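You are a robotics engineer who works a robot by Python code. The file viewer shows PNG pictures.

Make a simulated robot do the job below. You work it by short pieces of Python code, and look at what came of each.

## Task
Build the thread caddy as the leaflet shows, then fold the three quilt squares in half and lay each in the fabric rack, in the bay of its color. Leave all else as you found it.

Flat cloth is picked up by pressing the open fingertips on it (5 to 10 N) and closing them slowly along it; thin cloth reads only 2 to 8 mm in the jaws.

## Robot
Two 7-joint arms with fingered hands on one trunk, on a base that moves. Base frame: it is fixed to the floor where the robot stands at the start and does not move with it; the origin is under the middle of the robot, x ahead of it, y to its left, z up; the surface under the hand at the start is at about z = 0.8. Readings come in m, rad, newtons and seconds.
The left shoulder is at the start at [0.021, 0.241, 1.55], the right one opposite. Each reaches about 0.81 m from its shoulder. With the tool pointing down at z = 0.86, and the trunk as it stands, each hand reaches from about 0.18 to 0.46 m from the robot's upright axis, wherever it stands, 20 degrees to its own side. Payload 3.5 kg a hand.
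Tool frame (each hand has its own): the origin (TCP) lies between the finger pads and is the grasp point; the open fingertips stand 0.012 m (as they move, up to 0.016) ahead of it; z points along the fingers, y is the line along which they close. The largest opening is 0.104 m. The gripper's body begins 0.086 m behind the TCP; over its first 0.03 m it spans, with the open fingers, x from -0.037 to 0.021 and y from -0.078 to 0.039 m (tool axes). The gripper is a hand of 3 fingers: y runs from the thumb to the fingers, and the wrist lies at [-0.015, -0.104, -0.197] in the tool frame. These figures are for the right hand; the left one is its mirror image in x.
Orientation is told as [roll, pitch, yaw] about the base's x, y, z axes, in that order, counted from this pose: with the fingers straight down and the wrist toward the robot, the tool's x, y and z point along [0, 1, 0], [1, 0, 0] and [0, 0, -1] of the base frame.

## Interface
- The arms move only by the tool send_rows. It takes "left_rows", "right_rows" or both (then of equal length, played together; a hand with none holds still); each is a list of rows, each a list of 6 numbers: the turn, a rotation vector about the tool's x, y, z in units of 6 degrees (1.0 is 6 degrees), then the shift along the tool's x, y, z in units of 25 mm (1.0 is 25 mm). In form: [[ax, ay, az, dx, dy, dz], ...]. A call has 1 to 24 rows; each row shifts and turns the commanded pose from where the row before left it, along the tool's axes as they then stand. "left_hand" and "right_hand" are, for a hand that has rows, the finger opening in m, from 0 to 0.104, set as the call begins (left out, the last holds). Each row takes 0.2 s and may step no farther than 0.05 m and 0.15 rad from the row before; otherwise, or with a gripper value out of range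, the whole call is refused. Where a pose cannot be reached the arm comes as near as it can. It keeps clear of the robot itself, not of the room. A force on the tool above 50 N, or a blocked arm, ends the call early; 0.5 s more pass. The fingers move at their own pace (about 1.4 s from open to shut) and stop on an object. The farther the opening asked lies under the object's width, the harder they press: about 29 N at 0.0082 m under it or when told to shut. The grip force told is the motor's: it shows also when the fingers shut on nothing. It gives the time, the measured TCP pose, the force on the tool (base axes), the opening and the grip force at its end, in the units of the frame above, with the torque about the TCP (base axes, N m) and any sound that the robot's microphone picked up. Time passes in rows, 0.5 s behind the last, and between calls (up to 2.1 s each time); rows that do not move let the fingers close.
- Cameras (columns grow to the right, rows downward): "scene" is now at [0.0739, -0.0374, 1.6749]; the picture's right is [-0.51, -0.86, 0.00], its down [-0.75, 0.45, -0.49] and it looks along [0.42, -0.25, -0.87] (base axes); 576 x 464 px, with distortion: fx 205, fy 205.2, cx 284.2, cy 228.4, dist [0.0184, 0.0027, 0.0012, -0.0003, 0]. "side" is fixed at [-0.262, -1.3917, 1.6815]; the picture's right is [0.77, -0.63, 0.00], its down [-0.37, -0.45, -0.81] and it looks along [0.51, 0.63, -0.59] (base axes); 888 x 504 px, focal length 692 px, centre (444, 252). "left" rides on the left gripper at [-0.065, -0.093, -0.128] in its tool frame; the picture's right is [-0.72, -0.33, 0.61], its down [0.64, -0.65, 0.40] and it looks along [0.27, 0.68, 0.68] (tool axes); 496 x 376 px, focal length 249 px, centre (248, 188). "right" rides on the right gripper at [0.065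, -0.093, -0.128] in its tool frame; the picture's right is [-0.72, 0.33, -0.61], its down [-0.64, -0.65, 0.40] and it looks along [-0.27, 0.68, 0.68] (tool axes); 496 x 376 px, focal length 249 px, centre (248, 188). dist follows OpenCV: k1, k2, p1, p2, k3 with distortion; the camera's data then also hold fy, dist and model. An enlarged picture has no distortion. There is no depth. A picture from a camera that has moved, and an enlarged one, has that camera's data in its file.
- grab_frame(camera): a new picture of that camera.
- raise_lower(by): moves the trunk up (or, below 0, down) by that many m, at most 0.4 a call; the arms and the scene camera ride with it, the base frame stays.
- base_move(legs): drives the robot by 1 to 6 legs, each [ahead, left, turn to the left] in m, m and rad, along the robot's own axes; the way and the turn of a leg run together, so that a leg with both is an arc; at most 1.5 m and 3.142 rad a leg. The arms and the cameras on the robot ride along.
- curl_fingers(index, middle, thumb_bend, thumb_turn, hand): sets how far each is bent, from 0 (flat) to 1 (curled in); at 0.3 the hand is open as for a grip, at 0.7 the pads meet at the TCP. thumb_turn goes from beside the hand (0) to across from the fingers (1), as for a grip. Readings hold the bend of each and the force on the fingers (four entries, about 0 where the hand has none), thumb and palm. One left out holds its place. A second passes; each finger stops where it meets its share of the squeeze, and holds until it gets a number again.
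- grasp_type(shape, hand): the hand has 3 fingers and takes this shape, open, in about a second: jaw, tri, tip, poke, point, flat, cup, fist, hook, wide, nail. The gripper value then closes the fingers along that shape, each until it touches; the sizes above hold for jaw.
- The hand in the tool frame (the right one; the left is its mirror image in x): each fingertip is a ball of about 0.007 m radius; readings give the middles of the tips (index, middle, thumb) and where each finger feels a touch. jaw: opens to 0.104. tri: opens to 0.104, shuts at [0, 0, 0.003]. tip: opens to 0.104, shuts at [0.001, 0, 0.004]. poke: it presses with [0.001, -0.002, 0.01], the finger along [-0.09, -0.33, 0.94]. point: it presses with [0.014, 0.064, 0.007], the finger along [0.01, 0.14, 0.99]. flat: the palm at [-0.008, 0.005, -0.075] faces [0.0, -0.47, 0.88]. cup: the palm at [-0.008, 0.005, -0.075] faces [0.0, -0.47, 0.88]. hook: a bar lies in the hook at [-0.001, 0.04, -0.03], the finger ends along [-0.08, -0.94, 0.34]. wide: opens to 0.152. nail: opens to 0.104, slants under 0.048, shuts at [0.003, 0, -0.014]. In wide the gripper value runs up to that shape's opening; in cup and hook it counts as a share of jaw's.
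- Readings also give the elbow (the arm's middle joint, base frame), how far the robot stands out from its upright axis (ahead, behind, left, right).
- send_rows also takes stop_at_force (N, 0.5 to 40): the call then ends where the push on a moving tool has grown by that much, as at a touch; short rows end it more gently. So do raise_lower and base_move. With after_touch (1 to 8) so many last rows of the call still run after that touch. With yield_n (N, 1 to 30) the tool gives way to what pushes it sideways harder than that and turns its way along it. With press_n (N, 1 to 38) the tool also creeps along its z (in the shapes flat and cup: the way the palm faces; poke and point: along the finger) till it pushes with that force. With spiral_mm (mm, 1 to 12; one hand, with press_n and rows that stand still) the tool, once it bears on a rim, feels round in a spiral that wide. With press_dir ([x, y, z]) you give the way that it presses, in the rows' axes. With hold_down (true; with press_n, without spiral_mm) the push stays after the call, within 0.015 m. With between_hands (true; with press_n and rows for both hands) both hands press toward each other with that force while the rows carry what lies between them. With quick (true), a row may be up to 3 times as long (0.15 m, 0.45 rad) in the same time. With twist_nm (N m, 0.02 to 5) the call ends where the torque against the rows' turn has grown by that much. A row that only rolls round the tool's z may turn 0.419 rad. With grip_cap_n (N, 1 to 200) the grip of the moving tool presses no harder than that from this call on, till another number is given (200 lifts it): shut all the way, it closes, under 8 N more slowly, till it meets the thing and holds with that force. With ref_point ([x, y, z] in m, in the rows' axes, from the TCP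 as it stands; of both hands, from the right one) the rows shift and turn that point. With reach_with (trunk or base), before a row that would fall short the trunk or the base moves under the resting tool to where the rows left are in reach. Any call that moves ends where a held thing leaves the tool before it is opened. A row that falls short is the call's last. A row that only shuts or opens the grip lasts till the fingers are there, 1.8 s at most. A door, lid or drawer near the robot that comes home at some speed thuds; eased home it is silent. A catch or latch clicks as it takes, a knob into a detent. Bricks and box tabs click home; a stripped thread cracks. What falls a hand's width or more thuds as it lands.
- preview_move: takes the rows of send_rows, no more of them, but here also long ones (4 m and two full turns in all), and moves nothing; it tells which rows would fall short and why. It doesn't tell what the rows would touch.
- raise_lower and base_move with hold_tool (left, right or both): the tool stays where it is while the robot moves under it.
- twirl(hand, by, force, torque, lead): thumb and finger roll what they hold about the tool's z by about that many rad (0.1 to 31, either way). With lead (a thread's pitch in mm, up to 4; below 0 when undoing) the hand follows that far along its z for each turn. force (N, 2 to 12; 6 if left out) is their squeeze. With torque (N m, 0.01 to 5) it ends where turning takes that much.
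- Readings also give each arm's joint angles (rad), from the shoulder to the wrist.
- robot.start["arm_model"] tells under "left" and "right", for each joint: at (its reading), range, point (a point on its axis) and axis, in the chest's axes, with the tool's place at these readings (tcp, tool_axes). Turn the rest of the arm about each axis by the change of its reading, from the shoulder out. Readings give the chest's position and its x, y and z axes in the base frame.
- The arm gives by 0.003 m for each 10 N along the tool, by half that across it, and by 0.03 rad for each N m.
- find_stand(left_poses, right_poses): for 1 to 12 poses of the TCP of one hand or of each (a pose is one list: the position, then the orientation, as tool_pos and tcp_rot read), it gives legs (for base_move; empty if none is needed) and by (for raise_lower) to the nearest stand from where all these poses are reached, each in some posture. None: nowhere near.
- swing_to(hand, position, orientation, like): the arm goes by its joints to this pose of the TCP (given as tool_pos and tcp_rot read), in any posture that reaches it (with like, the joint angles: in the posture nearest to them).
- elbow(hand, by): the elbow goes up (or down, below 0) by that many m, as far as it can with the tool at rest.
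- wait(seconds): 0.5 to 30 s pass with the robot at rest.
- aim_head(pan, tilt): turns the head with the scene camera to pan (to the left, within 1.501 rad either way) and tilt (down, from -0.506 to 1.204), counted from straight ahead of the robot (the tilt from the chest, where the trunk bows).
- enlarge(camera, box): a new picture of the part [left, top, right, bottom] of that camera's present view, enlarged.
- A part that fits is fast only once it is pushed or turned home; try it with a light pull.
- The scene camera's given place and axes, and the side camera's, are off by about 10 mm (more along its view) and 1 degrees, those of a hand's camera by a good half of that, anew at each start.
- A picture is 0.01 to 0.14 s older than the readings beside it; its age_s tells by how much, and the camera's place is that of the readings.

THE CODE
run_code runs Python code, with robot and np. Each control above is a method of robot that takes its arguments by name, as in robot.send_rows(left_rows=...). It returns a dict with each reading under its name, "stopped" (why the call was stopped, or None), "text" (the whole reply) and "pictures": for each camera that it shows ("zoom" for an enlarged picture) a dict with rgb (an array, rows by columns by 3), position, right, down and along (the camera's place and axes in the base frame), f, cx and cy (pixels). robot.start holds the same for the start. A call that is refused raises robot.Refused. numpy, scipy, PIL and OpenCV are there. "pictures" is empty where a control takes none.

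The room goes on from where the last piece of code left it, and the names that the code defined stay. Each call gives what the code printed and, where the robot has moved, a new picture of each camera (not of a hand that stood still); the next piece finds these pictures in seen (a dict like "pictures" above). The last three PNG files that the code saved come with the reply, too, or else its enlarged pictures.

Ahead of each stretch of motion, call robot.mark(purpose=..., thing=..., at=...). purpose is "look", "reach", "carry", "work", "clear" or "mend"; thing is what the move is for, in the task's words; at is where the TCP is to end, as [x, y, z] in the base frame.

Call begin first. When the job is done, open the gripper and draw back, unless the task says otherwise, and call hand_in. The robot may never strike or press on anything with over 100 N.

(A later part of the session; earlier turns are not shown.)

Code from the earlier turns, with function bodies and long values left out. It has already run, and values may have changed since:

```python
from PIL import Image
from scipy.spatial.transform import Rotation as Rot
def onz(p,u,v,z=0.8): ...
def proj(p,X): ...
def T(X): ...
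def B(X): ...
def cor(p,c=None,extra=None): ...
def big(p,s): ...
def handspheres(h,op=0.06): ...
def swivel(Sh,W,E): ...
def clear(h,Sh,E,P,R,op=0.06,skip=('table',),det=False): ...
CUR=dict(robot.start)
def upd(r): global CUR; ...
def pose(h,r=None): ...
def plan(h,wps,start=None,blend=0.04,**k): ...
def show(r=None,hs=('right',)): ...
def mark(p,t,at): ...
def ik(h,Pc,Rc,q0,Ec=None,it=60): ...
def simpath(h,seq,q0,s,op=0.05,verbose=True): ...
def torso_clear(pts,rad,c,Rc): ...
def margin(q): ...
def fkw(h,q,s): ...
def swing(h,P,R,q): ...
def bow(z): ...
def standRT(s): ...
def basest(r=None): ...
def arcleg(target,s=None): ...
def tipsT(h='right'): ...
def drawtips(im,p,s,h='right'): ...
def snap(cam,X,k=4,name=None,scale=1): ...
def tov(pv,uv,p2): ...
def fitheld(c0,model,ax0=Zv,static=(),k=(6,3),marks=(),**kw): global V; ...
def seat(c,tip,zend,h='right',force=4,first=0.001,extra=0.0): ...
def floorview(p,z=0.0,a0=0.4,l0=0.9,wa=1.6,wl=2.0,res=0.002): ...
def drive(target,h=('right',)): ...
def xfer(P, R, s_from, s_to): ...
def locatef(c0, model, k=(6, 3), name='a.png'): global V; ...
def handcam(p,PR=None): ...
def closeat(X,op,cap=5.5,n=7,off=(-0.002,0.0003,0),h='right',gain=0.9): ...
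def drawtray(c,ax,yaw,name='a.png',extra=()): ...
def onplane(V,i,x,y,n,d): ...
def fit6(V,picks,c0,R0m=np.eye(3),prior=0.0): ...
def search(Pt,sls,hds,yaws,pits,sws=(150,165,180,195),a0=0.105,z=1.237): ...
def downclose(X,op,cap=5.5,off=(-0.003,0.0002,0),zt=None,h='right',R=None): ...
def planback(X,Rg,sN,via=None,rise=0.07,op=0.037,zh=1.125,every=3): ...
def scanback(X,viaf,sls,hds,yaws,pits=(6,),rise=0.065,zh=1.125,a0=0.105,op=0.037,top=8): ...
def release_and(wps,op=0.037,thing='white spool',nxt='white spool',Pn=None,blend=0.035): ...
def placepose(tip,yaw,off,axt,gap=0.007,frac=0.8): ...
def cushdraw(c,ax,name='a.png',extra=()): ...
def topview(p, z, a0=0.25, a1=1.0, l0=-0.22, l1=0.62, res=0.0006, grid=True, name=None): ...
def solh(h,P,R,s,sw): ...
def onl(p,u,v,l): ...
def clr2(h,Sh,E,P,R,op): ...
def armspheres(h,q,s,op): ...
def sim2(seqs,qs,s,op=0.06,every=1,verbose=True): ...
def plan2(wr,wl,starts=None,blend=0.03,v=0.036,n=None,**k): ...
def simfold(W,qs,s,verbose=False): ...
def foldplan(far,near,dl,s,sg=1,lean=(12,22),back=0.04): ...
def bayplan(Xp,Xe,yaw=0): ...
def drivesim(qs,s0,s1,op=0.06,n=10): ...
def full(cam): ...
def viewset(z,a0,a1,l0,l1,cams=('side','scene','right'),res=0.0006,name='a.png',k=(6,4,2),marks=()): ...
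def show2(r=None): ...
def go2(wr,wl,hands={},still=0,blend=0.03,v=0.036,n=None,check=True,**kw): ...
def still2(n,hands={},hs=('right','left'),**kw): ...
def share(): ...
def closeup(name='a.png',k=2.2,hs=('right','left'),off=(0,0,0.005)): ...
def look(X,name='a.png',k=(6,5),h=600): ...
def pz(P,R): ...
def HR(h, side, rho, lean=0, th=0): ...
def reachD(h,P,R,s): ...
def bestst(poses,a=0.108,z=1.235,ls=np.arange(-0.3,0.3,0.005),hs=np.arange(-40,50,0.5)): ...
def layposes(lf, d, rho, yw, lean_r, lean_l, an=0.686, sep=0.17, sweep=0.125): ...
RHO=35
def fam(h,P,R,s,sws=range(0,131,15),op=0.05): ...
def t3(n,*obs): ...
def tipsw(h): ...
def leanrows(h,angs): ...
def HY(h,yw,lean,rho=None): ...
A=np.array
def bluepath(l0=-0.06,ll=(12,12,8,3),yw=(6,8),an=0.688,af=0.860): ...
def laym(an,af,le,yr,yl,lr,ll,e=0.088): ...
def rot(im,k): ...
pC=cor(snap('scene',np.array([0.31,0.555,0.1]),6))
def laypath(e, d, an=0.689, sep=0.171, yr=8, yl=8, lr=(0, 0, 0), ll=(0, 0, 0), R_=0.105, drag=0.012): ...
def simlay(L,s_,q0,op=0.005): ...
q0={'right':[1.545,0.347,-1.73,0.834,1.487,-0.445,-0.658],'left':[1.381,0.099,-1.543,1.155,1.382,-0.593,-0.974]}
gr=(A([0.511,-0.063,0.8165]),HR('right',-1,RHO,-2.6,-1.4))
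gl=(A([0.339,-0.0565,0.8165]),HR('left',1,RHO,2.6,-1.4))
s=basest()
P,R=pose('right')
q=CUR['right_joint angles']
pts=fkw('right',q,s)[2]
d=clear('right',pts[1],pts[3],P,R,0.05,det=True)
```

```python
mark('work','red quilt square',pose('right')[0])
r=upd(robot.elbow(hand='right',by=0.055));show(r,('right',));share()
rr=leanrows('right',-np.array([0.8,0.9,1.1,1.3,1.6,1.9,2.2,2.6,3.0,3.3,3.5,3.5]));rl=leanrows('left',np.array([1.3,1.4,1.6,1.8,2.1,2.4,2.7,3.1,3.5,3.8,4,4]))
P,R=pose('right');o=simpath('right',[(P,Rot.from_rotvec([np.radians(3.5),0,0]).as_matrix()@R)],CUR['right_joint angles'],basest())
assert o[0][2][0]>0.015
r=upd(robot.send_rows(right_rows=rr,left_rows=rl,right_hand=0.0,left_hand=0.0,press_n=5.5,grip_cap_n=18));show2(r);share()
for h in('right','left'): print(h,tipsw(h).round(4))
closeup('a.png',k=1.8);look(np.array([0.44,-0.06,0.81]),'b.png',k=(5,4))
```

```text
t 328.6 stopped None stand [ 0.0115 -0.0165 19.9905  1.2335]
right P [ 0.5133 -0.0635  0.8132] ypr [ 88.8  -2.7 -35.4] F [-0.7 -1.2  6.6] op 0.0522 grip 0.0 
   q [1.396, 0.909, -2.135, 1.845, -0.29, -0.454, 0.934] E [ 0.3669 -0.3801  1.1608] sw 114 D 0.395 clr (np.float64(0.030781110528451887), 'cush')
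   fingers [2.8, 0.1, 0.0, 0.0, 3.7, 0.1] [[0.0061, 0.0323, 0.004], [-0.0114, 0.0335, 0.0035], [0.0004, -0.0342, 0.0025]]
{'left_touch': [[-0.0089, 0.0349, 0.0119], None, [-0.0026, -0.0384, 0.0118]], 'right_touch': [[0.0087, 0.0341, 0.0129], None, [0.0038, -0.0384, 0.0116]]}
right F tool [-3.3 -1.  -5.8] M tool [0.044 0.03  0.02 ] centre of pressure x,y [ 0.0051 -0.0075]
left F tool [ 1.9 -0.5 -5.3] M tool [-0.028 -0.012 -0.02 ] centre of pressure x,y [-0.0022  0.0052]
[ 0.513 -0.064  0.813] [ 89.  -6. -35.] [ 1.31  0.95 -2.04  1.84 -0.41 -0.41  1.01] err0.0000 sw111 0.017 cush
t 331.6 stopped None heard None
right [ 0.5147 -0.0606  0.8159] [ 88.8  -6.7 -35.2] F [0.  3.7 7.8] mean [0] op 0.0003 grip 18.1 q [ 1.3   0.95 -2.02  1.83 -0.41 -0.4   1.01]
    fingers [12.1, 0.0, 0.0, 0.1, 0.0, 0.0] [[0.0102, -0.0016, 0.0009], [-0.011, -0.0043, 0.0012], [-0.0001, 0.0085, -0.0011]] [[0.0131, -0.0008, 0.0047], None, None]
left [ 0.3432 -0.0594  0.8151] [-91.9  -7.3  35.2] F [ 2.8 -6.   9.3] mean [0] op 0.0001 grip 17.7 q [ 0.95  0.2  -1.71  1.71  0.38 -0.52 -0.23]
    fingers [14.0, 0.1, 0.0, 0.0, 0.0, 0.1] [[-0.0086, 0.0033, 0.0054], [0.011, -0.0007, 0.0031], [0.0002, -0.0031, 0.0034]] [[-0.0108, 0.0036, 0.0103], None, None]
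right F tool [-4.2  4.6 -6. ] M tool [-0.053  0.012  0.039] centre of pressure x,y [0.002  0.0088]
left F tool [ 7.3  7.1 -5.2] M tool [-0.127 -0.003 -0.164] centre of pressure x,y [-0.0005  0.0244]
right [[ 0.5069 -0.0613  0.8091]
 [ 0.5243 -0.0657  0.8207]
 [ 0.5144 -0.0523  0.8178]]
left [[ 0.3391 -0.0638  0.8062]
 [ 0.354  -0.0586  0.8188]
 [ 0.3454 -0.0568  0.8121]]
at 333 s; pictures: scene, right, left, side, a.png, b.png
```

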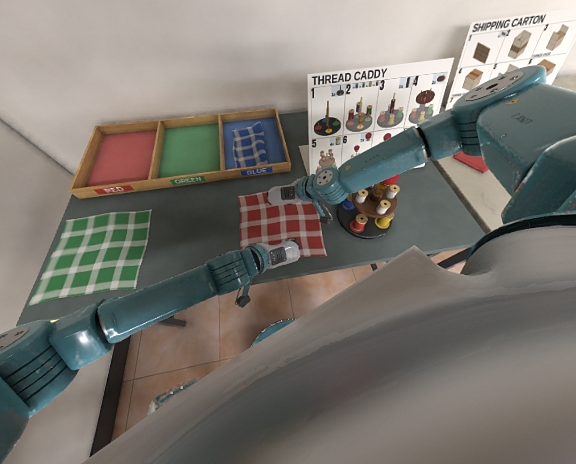

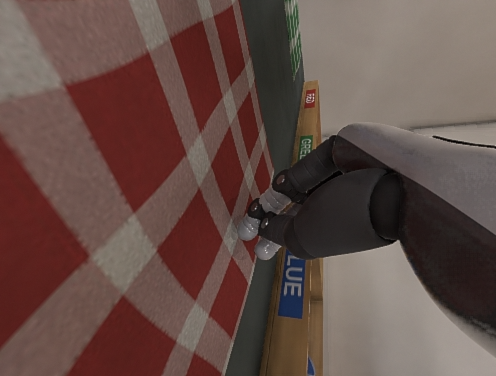

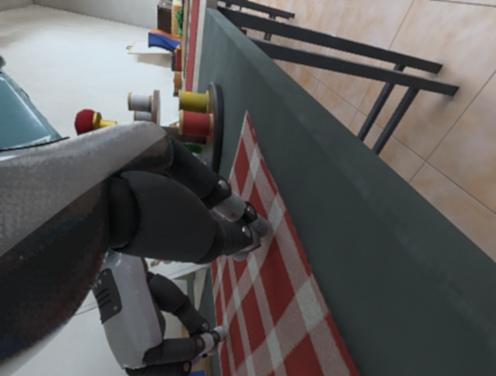

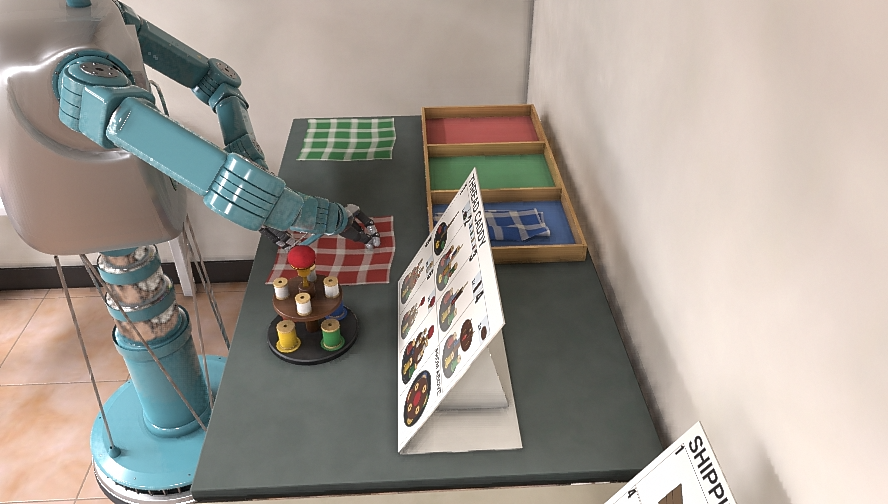

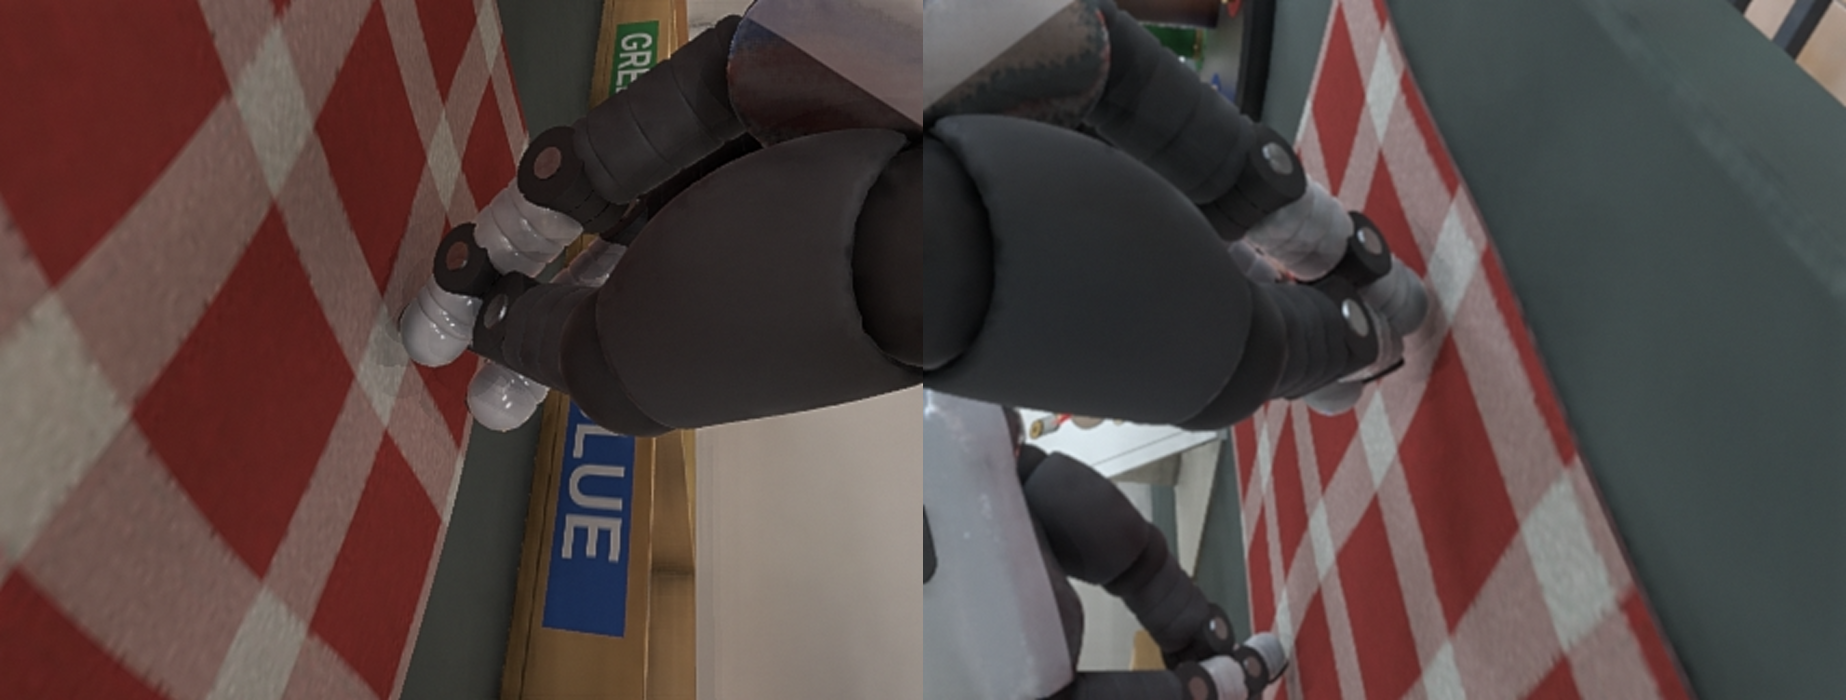

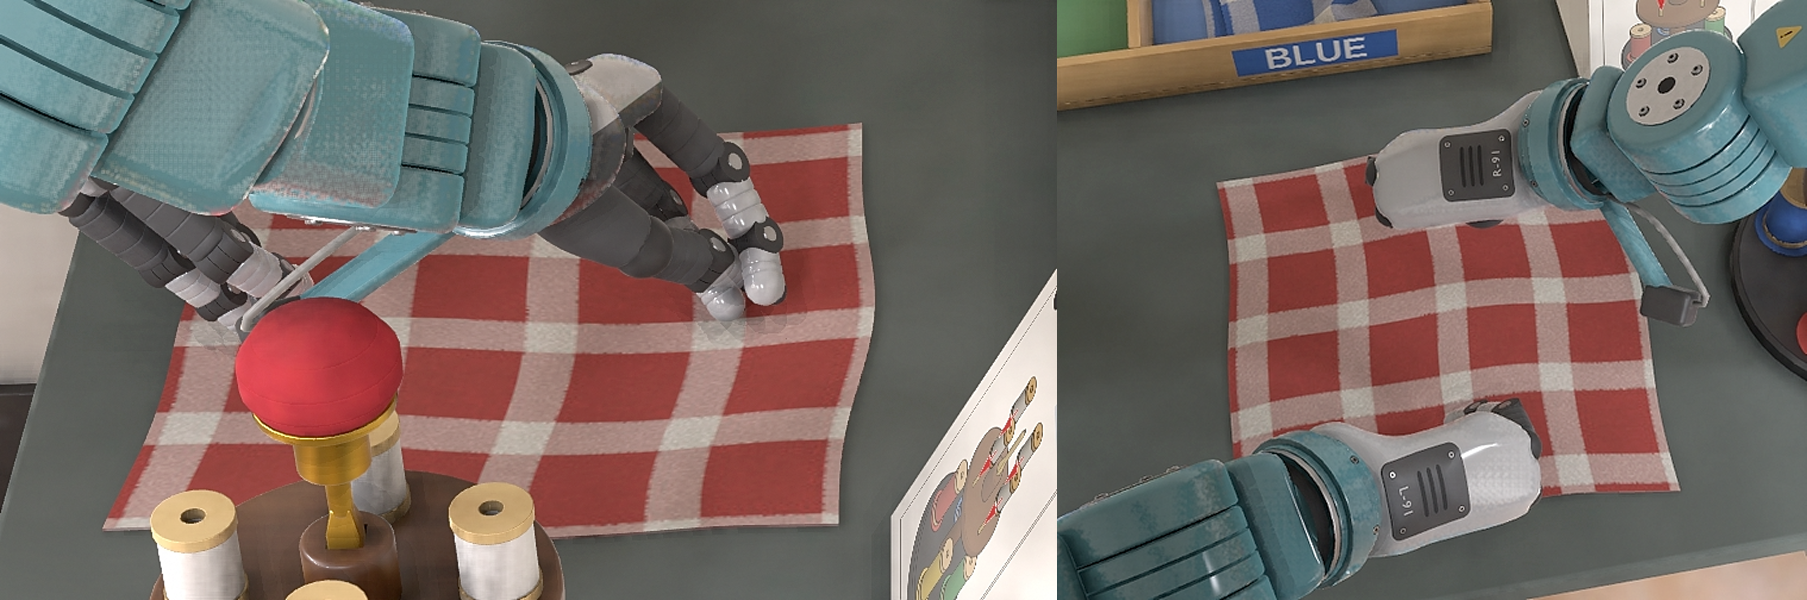

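```python
def HV(h,rho=0,lean=0,th=-1.4): return HR(h,1 if h=='left' else -1,rho,lean,th)
gr=(A([0.513,-0.0635,0.820]),HV('right',0,-0.3));gl=(A([0.340,-0.057,0.820]),HV('left',0,0.3))
Pr,Rr=pose('right');Pl,Rl=pose('left')
wr=[(Pr+[0,0,0.014],HV('right',30,-3)),(gr[0]+[0,0,0.012],HV('right',6,-0.5)),gr];wl=[(Pl+[0,0,0.014],HV('left',30,3)),(gl[0]+[0,0,0.012],HV('left',6,0.5)),gl]
sq=plan2(wr,wl,v=0.022,blend=0.01);q2,w=sim2(sq,{h:CUR[h+'_joint angles'] for h in sq},basest(),0.06,every=2);print(w,len(sq['right']))
assert w['clr']>0.012 and w['arms']>0.02
mark('mend','red quilt square',gr[0])
r=go2(wr,wl,hands={'right':0.06,'left':0.06},v=0.022,blend=0.01)
r=still2(5,press_n=6.5);share()
for h in('right','left'): print(h,tipsw(h).round(4))
closeup('a.png',k=2.0)
```

```text
r [ 0.515 -0.061  0.823] [ 89.  -5. -32.] [ 1.4  0.9 -2.1  1.8 -0.2 -0.4  0.9] sw114 e0.000 0.036 cush tor0.21 | l [ 0.343 -0.059  0.822] [-92.  -5.  33.] [ 1.   0.2 -1.7  1.7  0.5 -0.6 -0.2] sw69 e0.000 0.146 tray tor0.07 | arms 0.041
r [ 0.514 -0.062  0.831] [ 88.  -2. -20.] [ 1.7  0.8 -2.4  1.8  0.1 -0.2  0.9] sw124 e0.000 0.070 cush tor0.20 | l [ 0.342 -0.058  0.83 ] [-91.  -2.  20.] [ 1.2  0.1 -1.8  1.6  0.9 -0.6 -0.3] sw79 e0.000 0.144 tray tor0.08 | arms 0.060
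r [ 0.515 -0.056  0.837] [89. -2. -7.] [ 1.8  0.7 -2.6  1.6  0.1  0.2  1.2] sw136 e0.011 0.082 tray tor0.19 | l [ 0.34  -0.057  0.832] [-91.  -1.   7.] [ 1.3  0.  -1.8  1.5  1.4 -0.6 -0.6] sw86 e0.000 0.144 tray tor0.10 | arms 0.076
r [ 0.513 -0.063  0.82 ] [89. -0. -0.] [ 1.8  0.6 -2.6  1.5  0.   0.3  1.4] sw138 e0.000 0.082 tray tor0.19 | l [ 0.34  -0.057  0.82 ] [-91.  -0.   0.] [ 1.3 -0.  -1.8  1.3  1.6 -0.7 -0.7] sw84 e0.000 0.144 tray tor0.09 | arms 0.082
{'err': 0.011, 'clr': 0.036, 'torso': 0.068, 'arms': 0.041, 'margin': 0.0, 'q6': 0.012, 'D': 0.493} 7
{'err': 0.011, 'clr': 0.036, 'torso': 0.068, 'arms': 0.041, 'margin': 0.0, 'q6': 0.012, 'D': 0.493}
Traceback (most recent call last):
  File "code222", line 9, in <module>
    r=go2(wr,wl,hands={'right':0.06,'left':0.06},v=0.022,blend=0.01)
  File "code163", line 10, in go2
    assert w['err']<0.004 and w['clr']>0.0 and w['arms']>0.01 and w['torso']>0.0,w
           ^^^^^^^^^^^^^^^^^^^^^^^^^^^^^^^^^^^^^^^^^^^^^^^^^^^^^^^^^^^^^^^^^^^^^
AssertionError: {'err': 0.011, 'clr': 0.036, 'torso': 0.068, 'arms': 0.041, 'margin': 0.0, 'q6': 0.012, 'D': 0.493}
at 333 s; pictures: none, as the robot has not moved
```

```python
s=basest()
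def fam2(h,P,R,s,sws,op=0.06):
    c,Rc=standRT(s)
    for sw in sws:
        for q in solh(h,P,R,s,sw):
            if abs(q[4])<1.75:
                X,rad,_,_,pts=armspheres(h,q,s,op);cl=clear(h,pts[1],pts[3],P,R,op);print('  ',sw,q.round(2),'%.3f %s'%cl,'tor%.2f'%torso_clear(X[:-3],rad[:-3],c,Rc),'E',pts[3].round(2))
for rho in(0,12,24,35):
    print(rho);fam2('right',A([0.513,-0.0635,0.815]),HV('right',rho),s,range(20,131,15))
```

```text
0
   20 [ 0.48  0.31 -0.11  1.45  0.91 -1.5  -1.08] 0.026 tray tor0.11 E [ 0.27 -0.27  0.98]
   35 [ 0.52  0.47 -0.33  1.45  1.09 -1.35 -0.98] 0.007 cush tor0.14 E [ 0.28 -0.31  0.99]
   50 [ 0.61  0.62 -0.58  1.45  1.26 -1.18 -0.91] -0.007 cush tor0.16 E [ 0.3  -0.34  1.02]
   65 [ 0.75  0.74 -0.87  1.45  1.43 -1.01 -0.86] 0.006 cush tor0.18 E [ 0.32 -0.36  1.06]
   65 [ 0.75  0.74 -0.87  1.45 -1.71  1.01  2.28] 0.006 cush tor0.18 E [ 0.32 -0.36  1.06]
   80 [ 0.95  0.83 -1.21  1.45  1.61 -0.83 -0.85] 0.025 cush tor0.19 E [ 0.35 -0.37  1.09]
   80 [ 0.95  0.83 -1.21  1.45 -1.53  0.83  2.29] 0.025 cush tor0.19 E [ 0.35 -0.37  1.09]
   95 [ 1.2   0.86 -1.6   1.45 -1.31  0.65  2.25] 0.045 cush tor0.20 E [ 0.37 -0.37  1.13]
   110 [ 1.44  0.82 -1.98  1.45 -1.01  0.49  2.12] 0.064 cush tor0.20 E [ 0.39 -0.35  1.17]
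   125 [ 1.64  0.73 -2.32  1.45 -0.53  0.36  1.8 ] 0.081 tray tor0.20 E [ 0.4  -0.33  1.2 ]
12
   20 [ 0.35  0.3  -0.1   1.64  0.81 -1.37 -1.13] 0.024 tray tor0.10 E [ 0.23 -0.28  0.96]
   35 [ 0.39  0.48 -0.3   1.64  0.94 -1.22 -1.  ] 0.017 cush tor0.13 E [ 0.25 -0.32  0.98]
   50 [ 0.48  0.65 -0.54  1.64  1.07 -1.05 -0.88] -0.002 cush tor0.16 E [ 0.28 -0.36  1.01]
   65 [ 0.63  0.79 -0.82  1.64  1.18 -0.87 -0.77] 0.000 cush tor0.18 E [ 0.3  -0.38  1.05]
   80 [ 0.87  0.89 -1.19  1.64  1.28 -0.69 -0.68] 0.019 cush tor0.20 E [ 0.33 -0.39  1.09]
   95 [ 1.16  0.92 -1.61  1.64  1.38 -0.5  -0.6 ] 0.039 cush tor0.21 E [ 0.36 -0.38  1.13]
   110 [ 1.45  0.88 -2.02  1.64  1.49 -0.3  -0.53] 0.056 cush tor0.21 E [ 0.38 -0.37  1.17]
   110 [ 1.45  0.88 -2.02  1.64 -1.65  0.3   2.61] 0.056 cush tor0.21 E [ 0.38 -0.37  1.17]
   125 [ 1.67  0.77 -2.37  1.64  1.68 -0.1  -0.55] 0.073 cush tor0.20 E [ 0.4  -0.34  1.21]
   125 [ 1.67  0.77 -2.37  1.64 -1.46  0.1   2.59] 0.073 cush tor0.20 E [ 0.4  -0.34  1.21]
24
   20 [ 0.22  0.29 -0.1   1.78  0.7  -1.21 -1.19] 0.028 tray tor0.09 E [ 0.2  -0.29  0.95]
   35 [ 0.26  0.48 -0.29  1.78  0.78 -1.07 -1.02] 0.026 tray tor0.13 E [ 0.22 -0.34  0.97]
   50 [ 0.35  0.66 -0.52  1.78  0.84 -0.91 -0.85] 0.013 cush tor0.16 E [ 0.25 -0.37  1.  ]
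   65 [ 0.52  0.82 -0.8   1.78  0.88 -0.75 -0.66] 0.002 cush tor0.18 E [ 0.28 -0.39  1.04]
   80 [ 0.77  0.93 -1.17  1.78  0.86 -0.59 -0.45] 0.010 cush tor0.20 E [ 0.32 -0.4   1.08]
   95 [ 1.1   0.96 -1.61  1.78  0.76 -0.44 -0.15] 0.029 cush tor0.21 E [ 0.35 -0.4   1.13]
   110 [ 1.42  0.91 -2.04  1.78  0.47 -0.31  0.32] 0.048 cush tor0.21 E [ 0.37 -0.38  1.17]
   125 [ 1.66  0.79 -2.4   1.78 -0.08 -0.27  1.06] 0.065 cush tor0.20 E [ 0.39 -0.35  1.21]
35
   20 [ 0.11  0.28 -0.11  1.86  0.6  -1.02 -1.27] 0.032 tray tor0.08 E [ 0.17 -0.3   0.94]
   35 [ 0.15  0.48 -0.3   1.86  0.62 -0.89 -1.05] 0.024 tray tor0.12 E [ 0.2  -0.34  0.96]
   50 [ 0.25  0.66 -0.52  1.86  0.61 -0.77 -0.81] 0.027 tray tor0.15 E [ 0.23 -0.38  0.99]
   65 [ 0.42  0.82 -0.8   1.86  0.54 -0.65 -0.53] 0.015 cush tor0.18 E [ 0.27 -0.4   1.03]
   80 [ 0.68  0.94 -1.17  1.86  0.4  -0.55 -0.19] 0.008 cush tor0.20 E [ 0.3  -0.41  1.07]
   95 [ 1.03  0.97 -1.62  1.86  0.18 -0.48  0.23] 0.018 cush tor0.21 E [ 0.34 -0.4   1.12]
   110 [ 1.36  0.92 -2.06  1.86 -0.09 -0.47  0.71] 0.036 cush tor0.21 E [ 0.37 -0.38  1.16]
   125 [ 1.6   0.79 -2.41  1.86 -0.34 -0.52  1.15] 0.056 cush tor0.20 E [ 0.39 -0.35  1.2 ]
at 333 s; pictures: none, as the robot has not moved
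```

```python
def rollsim(h,P,s_,q,r0,r1,verbose=False):
    seq=[(P,HV(h,r)) for r in np.linspace(r0,r1,8)];o=simpath(h,seq,q,s_,0.05,verbose=verbose);c,Rc=standRT(s_)
    sws=[];tor=9
    for q_,e,cl in o:
        X,rad,_,_,pts=armspheres(h,q_,s_,0.05);sws.append(int(swivel(pts[1],pts[5],pts[3])));tor=min(tor,torso_clear(X[:-3],rad[:-3],c,Rc))
    return o[-1][0],'err %.3f clr %.3f q6 %.2f mar %.2f tor %.2f sw %d->%d'%(max(x[1] for x in o),min(x[2][0] for x in o),min(abs(x[0][5]) for x in o),min(margin(x[0]) for x in o),tor,sws[0],sws[-1])
Pq=A([0.513,-0.0635,0.815])
for s_ in(s,(-0.02,0.04,12,s[3]),(-0.03,0.08,5,s[3]),(0.0,0.05,5,s[3])):
    print(np.round(s_,3))
    for sw in(80,95,105,115):
        qq=[q for q in solh('right',Pq,HV('right',0),s_,sw) if q[5]<0 and q[2]<0]
        if qq: print('  ',sw,qq[0].round(2),rollsim('right',Pq,s_,qq[0],0,35)[1])
    qq=[q for q in solh('left',A([0.34,-0.057,0.815]),HV('left',0),s_,85) if q[5]<0 and q[2]<0]
    if qq: print('   L',qq[0].round(2),rollsim('left',A([0.34,-0.057,0.815]),s_,qq[0],0,35)[1])
```

```text
[-0.023 -0.029 19.996  1.235]
   80 [ 0.95  0.83 -1.21  1.45  1.61 -0.83 -0.85] err 0.000 clr 0.008 q6 0.55 mar 0.65 tor 0.19 sw 81->79
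   95 [ 1.2   0.86 -1.6   1.45  1.83 -0.65 -0.89] err 0.000 clr 0.012 q6 0.41 mar 0.65 tor 0.20 sw 96->90
   105 [ 1.37  0.84 -1.86  1.45  2.02 -0.54 -0.97] err 0.000 clr 0.017 q6 0.22 mar 0.42 tor 0.20 sw 106->95
   115 [ 1.52  0.79 -2.1   1.45  2.27 -0.44 -1.1 ] err 0.012 clr 0.062 q6 0.09 mar 0.00 tor 0.19 sw 116->134
   L [ 1.21 -0.03 -1.75  1.31  1.58 -0.78 -0.73] err 0.000 clr 0.149 q6 0.59 mar 0.37 tor 0.05 sw -80->-72
[-0.02   0.04  12.     1.235]
   80 [ 1.01  0.77 -1.25  1.32  1.73 -0.92 -1.07] err 0.000 clr 0.027 q6 0.44 mar 0.73 tor 0.19 sw 81->83
   95 [ 1.23  0.79 -1.61  1.32  1.97 -0.76 -1.13] err 0.000 clr 0.031 q6 0.32 mar 0.73 tor 0.20 sw 96->93
   105 [ 1.37  0.77 -1.85  1.32  2.17 -0.66 -1.21] err 0.000 clr 0.032 q6 0.10 mar 0.29 tor 0.20 sw 106->97
   115 [ 1.5   0.73 -2.08  1.32  2.41 -0.57 -1.34] err 0.000 clr 0.062 q6 0.02 mar 0.00 tor 0.19 sw 116->135
   L [ 1.21 -0.07 -1.76  1.31  1.44 -0.72 -0.49] err 0.000 clr 0.149 q6 0.63 mar 0.33 tor 0.04 sw -80->-71
[-0.03   0.08   5.     1.235]
   80 [ 1.11  0.61 -1.31  1.08  1.84 -1.01 -1.27] err 0.000 clr 0.043 q6 0.37 mar 0.88 tor 0.18 sw 80->86
   95 [ 1.27  0.62 -1.63  1.08  2.1  -0.88 -1.34] err 0.000 clr 0.047 q6 0.21 mar 0.69 tor 0.18 sw 95->99
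   105 [ 1.38  0.61 -1.85  1.08  2.3  -0.8  -1.41] err 0.000 clr 0.062 q6 0.14 mar 0.00 tor 0.18 sw 105->137
   115 [ 1.47  0.58 -2.05  1.08  2.52 -0.74 -1.51] err 0.000 clr 0.062 q6 0.07 mar 0.13 tor 0.18 sw 115->130
   L [ 1.21 -0.06 -1.75  1.28  1.39 -0.69 -0.38] err 0.000 clr 0.149 q6 0.63 mar 0.34 tor 0.05 sw -80->-73
[0.    0.05  5.    1.235]
   80 [ 1.08  0.64 -1.33  1.28  1.74 -0.93 -1.09] err 0.000 clr 0.028 q6 0.45 mar 0.76 tor 0.18 sw 80->82
   95 [ 1.27  0.65 -1.66  1.28  1.99 -0.78 -1.15] err 0.000 clr 0.032 q6 0.31 mar 0.72 tor 0.18 sw 95->92
   105 [ 1.39  0.63 -1.88  1.28  2.18 -0.68 -1.23] err 0.000 clr 0.033 q6 0.09 mar 0.27 tor 0.18 sw 105->94
   115 [ 1.5   0.59 -2.08  1.28  2.42 -0.6  -1.35] err 0.000 clr 0.062 q6 0.02 mar 0.00 tor 0.18 sw 115->135
   L [ 1.2   0.07 -1.77  1.51  1.23 -0.7  -0.21] err 0.000 clr 0.149 q6 0.69 mar 0.47 tor 0.02 sw -80->-68
at 333 s; pictures: none, as the robot has not moved
```

```python
Pu=A([0.513,-0.06,0.85])
qq=[q for q in solh('right',Pu,HV('right',33,-2),s,92) if q[5]<0 and q[2]<0][0];print(qq.round(2),fkw('right',qq,s)[2][3].round(3))
sq=plan('right',[(gr[0]+[0,0,0.02],HV('right',4,-0.5)),gr],start=(Pu,HV('right',33,-2)),v=0.022,blend=0.01)[0];o=simpath('right',sq,qq,s,0.06)
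print('roll');o2=simpath('right',[(A([0.513,-0.0635,0.816]),HV('right',35*t,7*t)) for t in np.linspace(0,1,7)],o[-1][0],s,0.03)
o=simpath('right',[(Pu,HV('right',33,-2))],CUR['right_joint angles'],s);print(fkw('right',o[0][0],s)[2][3].round(3))
```

```text
[ 1.03  1.02 -1.53  1.94  0.39 -0.5   0.08] [ 0.333 -0.414  1.125]
[ 0.513 -0.06   0.849] [ 89.  -2. -30.] [ 1.1   1.02 -1.58  1.91  0.53 -0.48  0.02] err0.0000 sw94 0.041 cush
[ 0.513 -0.061  0.847] [ 89.  -2. -24.] [ 1.22  1.01 -1.69  1.85  0.79 -0.44 -0.1 ] err0.0000 sw98 0.051 cush
[ 0.513 -0.062  0.845] [ 89.  -1. -17.] [ 1.36  0.97 -1.83  1.78  1.14 -0.39 -0.3 ] err0.0000 sw102 0.061 cush
[ 0.513 -0.063  0.842] [ 89.  -1. -11.] [ 1.43  0.94 -1.9   1.69  1.54 -0.4  -0.58] err0.0000 sw105 0.067 cush
[ 0.513 -0.063  0.839] [89. -1. -4.] [ 1.41  0.9  -1.86  1.58  1.84 -0.5  -0.81] err0.0000 sw105 0.069 cush
[ 0.513 -0.063  0.826] [89. -0. -1.] [ 1.36  0.87 -1.82  1.49  1.94 -0.55 -0.91] err0.0000 sw104 0.061 cush
[ 0.513 -0.063  0.82 ] [89. -0.  0.] [ 1.34  0.85 -1.81  1.46  1.98 -0.57 -0.94] err0.0000 sw103 0.057 cush
roll
[ 0.513 -0.064  0.816] [89.  0.  0.] [ 1.34  0.85 -1.81  1.45  1.98 -0.56 -0.94] err0.0000 sw104 0.056 cush
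[ 0.513 -0.064  0.816] [89.  1. -6.] [ 1.41  0.86 -1.92  1.55  1.78 -0.44 -0.77] err0.0000 sw107 0.060 cush
[ 0.513 -0.064  0.816] [ 89.   2. -12.] [ 1.49  0.85 -2.06  1.64  1.46 -0.33 -0.46] err0.0000 sw112 0.065 cush
[ 0.513 -0.064  0.816] [ 89.   3. -18.] [ 1.46  0.87 -2.03  1.72  1.01 -0.35 -0.11] err0.0000 sw110 0.063 cush
[ 0.513 -0.064  0.816] [ 89.   5. -23.] [ 1.36  0.9  -1.92  1.78  0.71 -0.45  0.05] err0.0000 sw105 0.056 cush
[ 0.513 -0.064  0.816] [ 89.   6. -29.] [ 1.27  0.92 -1.83  1.83  0.48 -0.54  0.14] err0.0000 sw101 0.047 cush
[ 0.513 -0.064  0.816] [ 89.   7. -35.] [ 1.19  0.92 -1.78  1.87  0.28 -0.61  0.2 ] err0.0000 sw98 0.039 cush
[ 0.513 -0.06   0.85 ] [ 89.  -2. -33.] [ 1.59  0.92 -2.24  1.94 -0.08 -0.45  0.85] err0.0000 sw116 0.064 cush
[ 0.376 -0.38   1.198]
at 333 s; pictures: none, as the robot has not moved
```

```python
mark('mend','red quilt square',gr[0])
r=go2([(Pu,HV('right',33,-2))],[(A([0.341,-0.057,0.845]),HV('left',25,2))],hands={'right':0.06,'left':0.06},v=0.02)
E=fkw('right',CUR['right_joint angles'],basest())[2][3]
r=upd(robot.elbow(hand='right',by=float(1.125-E[2])));show(r,('right',))
r=go2([(gr[0]+[0,0,0.02],HV('right',4,-0.5)),gr],[(gl[0]+[0,0,0.018],HV('left',4,0.5)),gl],v=0.022,blend=0.01)
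r=still2(5,press_n=6.5);share()
for h in('right','left'): print(h,tipsw(h).round(4))
closeup('a.png',k=2.0)
```

```text
{'err': 0.0, 'clr': 0.027, 'torso': 0.068, 'arms': 0.038, 'margin': 0.32, 'q6': 0.407, 'D': 0.421}
t 335.1 stopped None heard None
right [ 0.5123 -0.062   0.8449] [ 88.3  -1.7 -32.7] F [-0.9  0.5  0.3] mean [0] op 0.0615 grip 0.1 q [ 1.58  0.91 -2.24  1.93 -0.08 -0.45  0.85]
    fingers [0.1, 0.0, 0.0, 0.1, 0.0, 0.0] [[0.0062, 0.0358, 0.0033], [-0.0112, 0.0365, 0.0037], [0.0007, -0.0383, 0.0026]] None
left [ 0.3412 -0.0546  0.8392] [-90.9  -1.3  25.2] F [0.2 0.1 0.6] mean [0] op 0.0587 grip 0.1 q [ 1.14  0.14 -1.75  1.74  0.72 -0.69 -0.24]
    fingers [0.1, 0.0, 0.0, 0.1, 0.0, 0.0] [[-0.006, 0.0369, 0.0037], [0.0104, 0.0363, 0.0036], [-0.0005, -0.0387, 0.0027]] None
   miss {'right': array([-0.7, -2. , -5.1]), 'left': array([ 0.2,  2.4, -5.8])}
t 336.6 stopped None stand [ 0.0124 -0.0165 19.9945  1.235 ]
right P [ 0.5124 -0.062   0.8448] ypr [ 88.   -1.7 -32.7] F [0.4 0.1 0.1] op 0.0615 grip 0.0 
   q [1.066, 1.018, -1.576, 1.927, 0.363, -0.503, 0.129] E [ 0.336  -0.411   1.1248] sw 94 D 0.378 clr (np.float64(0.03348726934833384), 'cush')
   fingers [0.0, 0.0, 0.1, 0.1, 0.0, 0.0] [[0.0062, 0.0358, 0.0033], [-0.0112, 0.0365, 0.0037], [0.0007, -0.0383, 0.0026]]
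{'err': 0.0, 'clr': 0.04, 'torso': 0.073, 'arms': 0.045, 'margin': 0.375, 'q6': 0.352, 'D': 0.493}
t 338.3 stopped None heard None
right [ 0.5125 -0.0635  0.8192] [88.9 -0.3  0.1] F [ 0.1  0.2 -0.6] mean [0] op 0.0615 grip 0.1 q [ 1.33  0.85 -1.79  1.46  1.97 -0.58 -0.94]
    fingers [0.0, 0.0, 0.1, 0.0, 0.0, 0.1] [[0.0062, 0.0358, 0.0033], [-0.0112, 0.0365, 0.0037], [0.0007, -0.0383, 0.0026]] None
left [ 0.339  -0.0561  0.8217] [-91.4  -0.5  -0.2] F [-0.2  0.3 -0.2] mean [0] op 0.0587 grip 0.1 q [ 1.2  -0.02 -1.72  1.33  1.56 -0.8  -0.72]
    fingers [0.0, 0.0, 0.1, 0.1, 0.0, 0.0] [[-0.006, 0.0369, 0.0037], [0.0104, 0.0363, 0.0036], [-0.0005, -0.0387, 0.0027]] None
   miss {'right': array([-0.5,  0. , -0.8]), 'left': array([-1. ,  0.9,  1.7])}
t 339.8 stopped None heard None
right [ 0.5135 -0.0629  0.8124] [88.9 -0.3 -0.2] F [-0.3 -1.1  7. ] mean [-0.4 -0.4  3.2] op 0.0577 grip 2.7 q [ 1.31  0.84 -1.78  1.43  1.97 -0.57 -0.96]
    fingers [0.0, 0.0, 0.1, 0.1, 0.0, 0.1] [[0.0052, 0.035, 0.0039], [-0.0112, 0.0341, 0.0026], [0.0007, -0.0383, 0.0026]] None
left [ 0.3414 -0.0573  0.8125] [-91.3  -0.6   0. ] F [-0.7  1.3  8.2] mean [0.2 0.3 3.3] op 0.0592 grip 0.1 q [ 1.18 -0.03 -1.72  1.3   1.56 -0.79 -0.75]
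    fingers [0.0, 0.0, 0.0, 0.0, 0.0, 0.0] [[-0.0062, 0.0359, 0.0037], [0.0104, 0.0363, 0.0036], [-0.0001, -0.0386, 0.0028]] None
right F tool [ 0.3 -1.1 -7. ] M tool [0.176 0.017 0.01 ] centre of pressure x,y [ 0.0025 -0.0251]
left F tool [-0.7 -1.1 -8.2] M tool [-0.002  0.014 -0.02 ] centre of pressure x,y [0.0017 0.0002]
right [[ 0.509  -0.0278  0.8087]
 [ 0.5254 -0.029   0.81  ]
 [ 0.5121 -0.1011  0.8096]]
left [[ 0.3343 -0.0931  0.8092]
 [ 0.3509 -0.0939  0.8093]
 [ 0.3422 -0.0187  0.8093]]
at 340 s; pictures: scene, right, left, side, a.png
```

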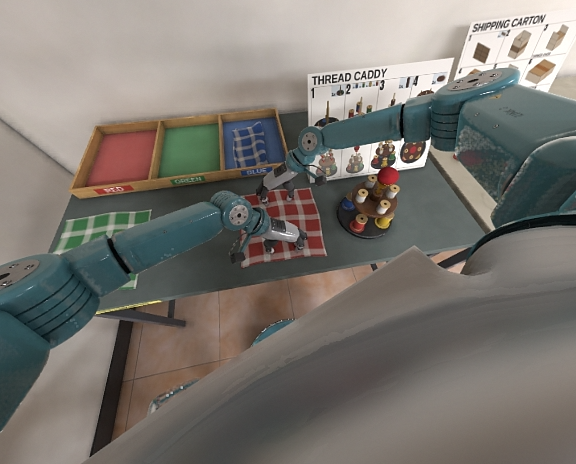

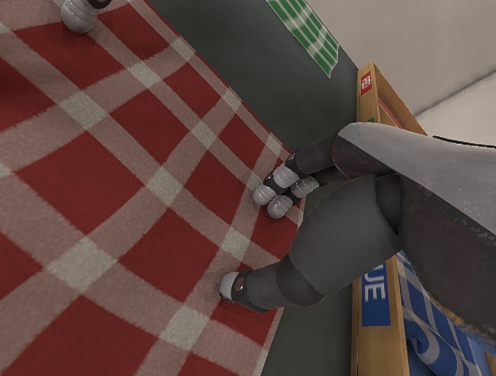

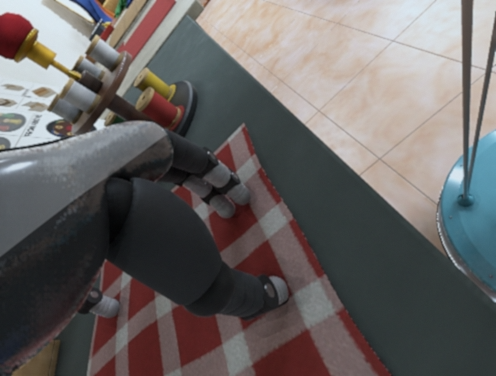

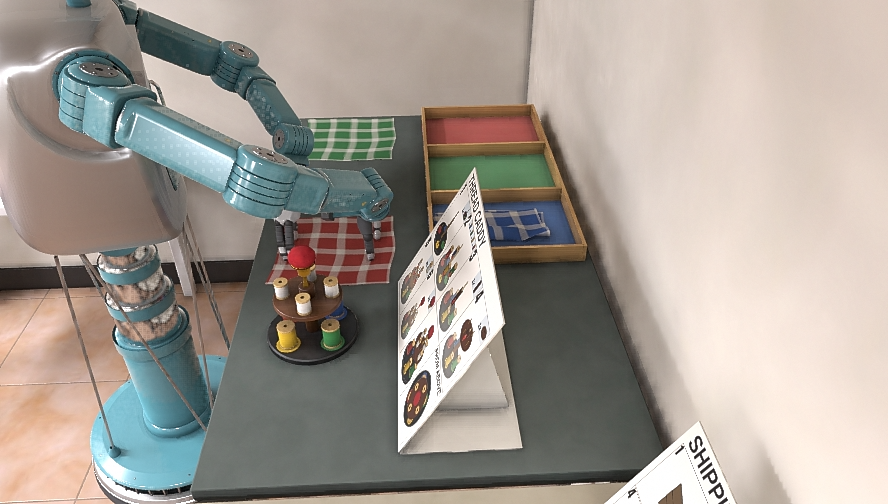

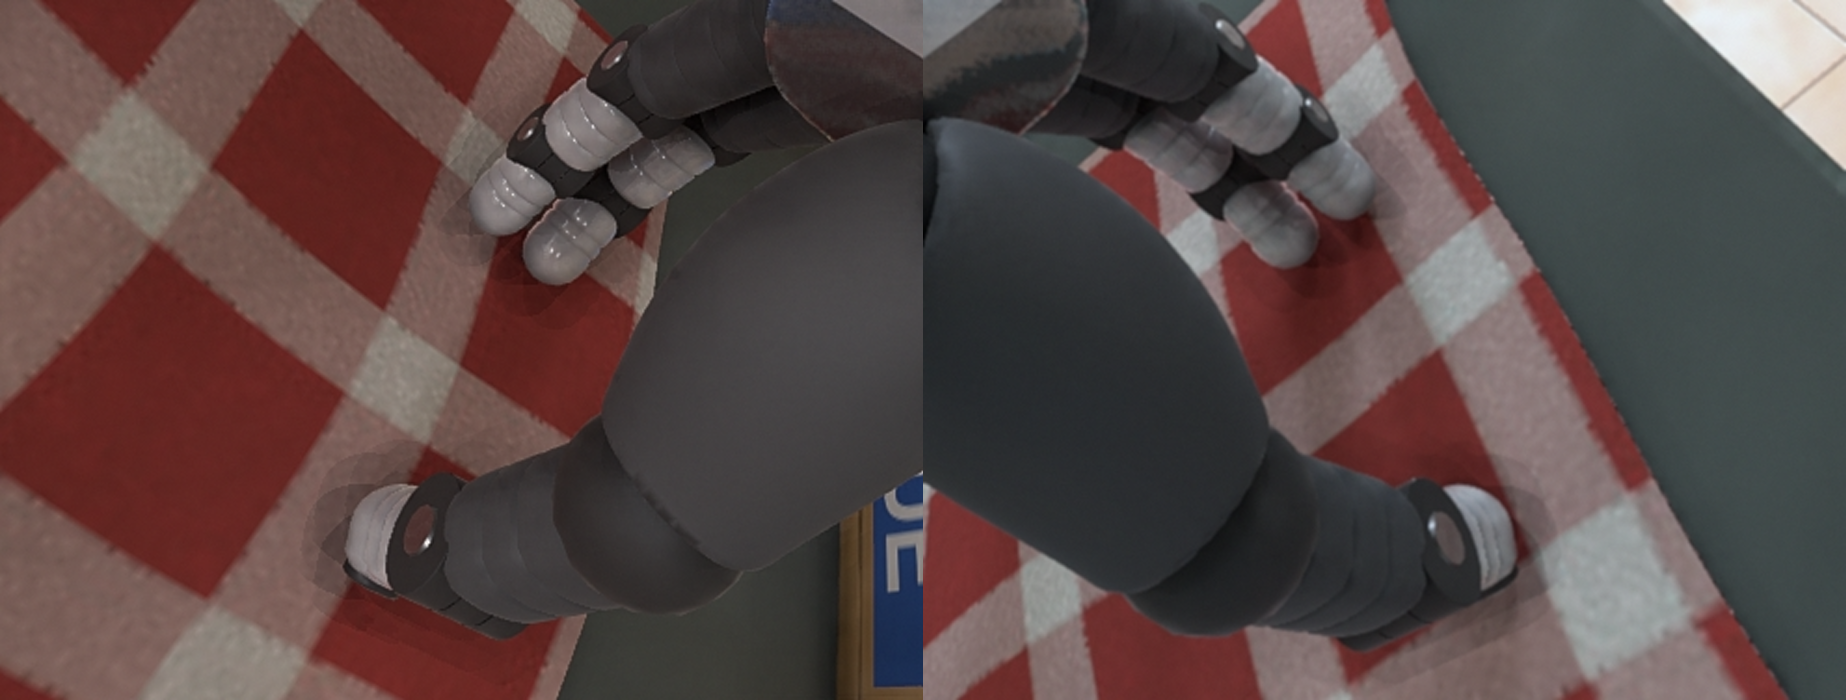

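```python
mark('work','red quilt square',pose('right')[0])
r=upd(robot.send_rows(right_rows=leanrows('right',[0.5]*11),left_rows=[[0.]*6]*11,right_hand=0.018,left_hand=0.018,press_n=6.5,grip_cap_n=18));show2(r);share()
for h in('right','left'): print(h,tipsw(h).round(4))
closeup('a.png',k=1.8);look(np.array([0.44,-0.06,0.81]),'b.png',k=(5,4))
```

```text
t 340.9 stopped stopped in row 4 (right hand): the held thing left the tool; the commanded pose is now the measured one heard None
right [ 0.5131 -0.0599  0.8139] [88.9 -0.1 -0.2] F [-0.4  1.8  2.4] mean [2.2 2.  3.8] op 0.0186 grip 8.2 q [ 1.32  0.84 -1.78  1.44  1.96 -0.57 -0.94]
    fingers [0.0, 0.0, 0.1, 0.0, 0.1, 0.0] [[0.0046, 0.016, 0.0035], [-0.0108, 0.0194, 0.0039], [0.0006, -0.0166, 0.0033]] None
left [ 0.3402 -0.0568  0.8139] [-91.3  -0.7   0.1] F [ 1.2 -0.3  0.6] mean [-0.9 -0.9  8. ] op 0.026 grip 18.5 q [ 1.18 -0.02 -1.72  1.31  1.56 -0.79 -0.74]
    fingers [0.1, 0.0, 0.0, 0.0, 0.1, 0.0] [[-0.0049, 0.0089, 0.0005], [0.0111, 0.0149, 0.0024], [-0.0017, -0.0082, -0.0027]] None
right F tool [ 0.5  1.8 -2.4] M tool [-0.046 -0.028  0.02 ] centre of pressure x,y [-0.0116  0.0192]
left F tool [ 1.2  0.3 -0.6] M tool [-0.03   0.06   0.021] centre of pressure x,y [0.1008 0.0497]
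right [[ 0.5088 -0.0438  0.8104]
 [ 0.5242 -0.0407  0.8101]
 [ 0.5122 -0.0764  0.8106]]
left [[ 0.3351 -0.0655  0.8135]
 [ 0.351  -0.0719  0.8117]
 [ 0.3387 -0.0485  0.8165]]
at 342 s; pictures: scene, right, left, side, a.png, b.png
```

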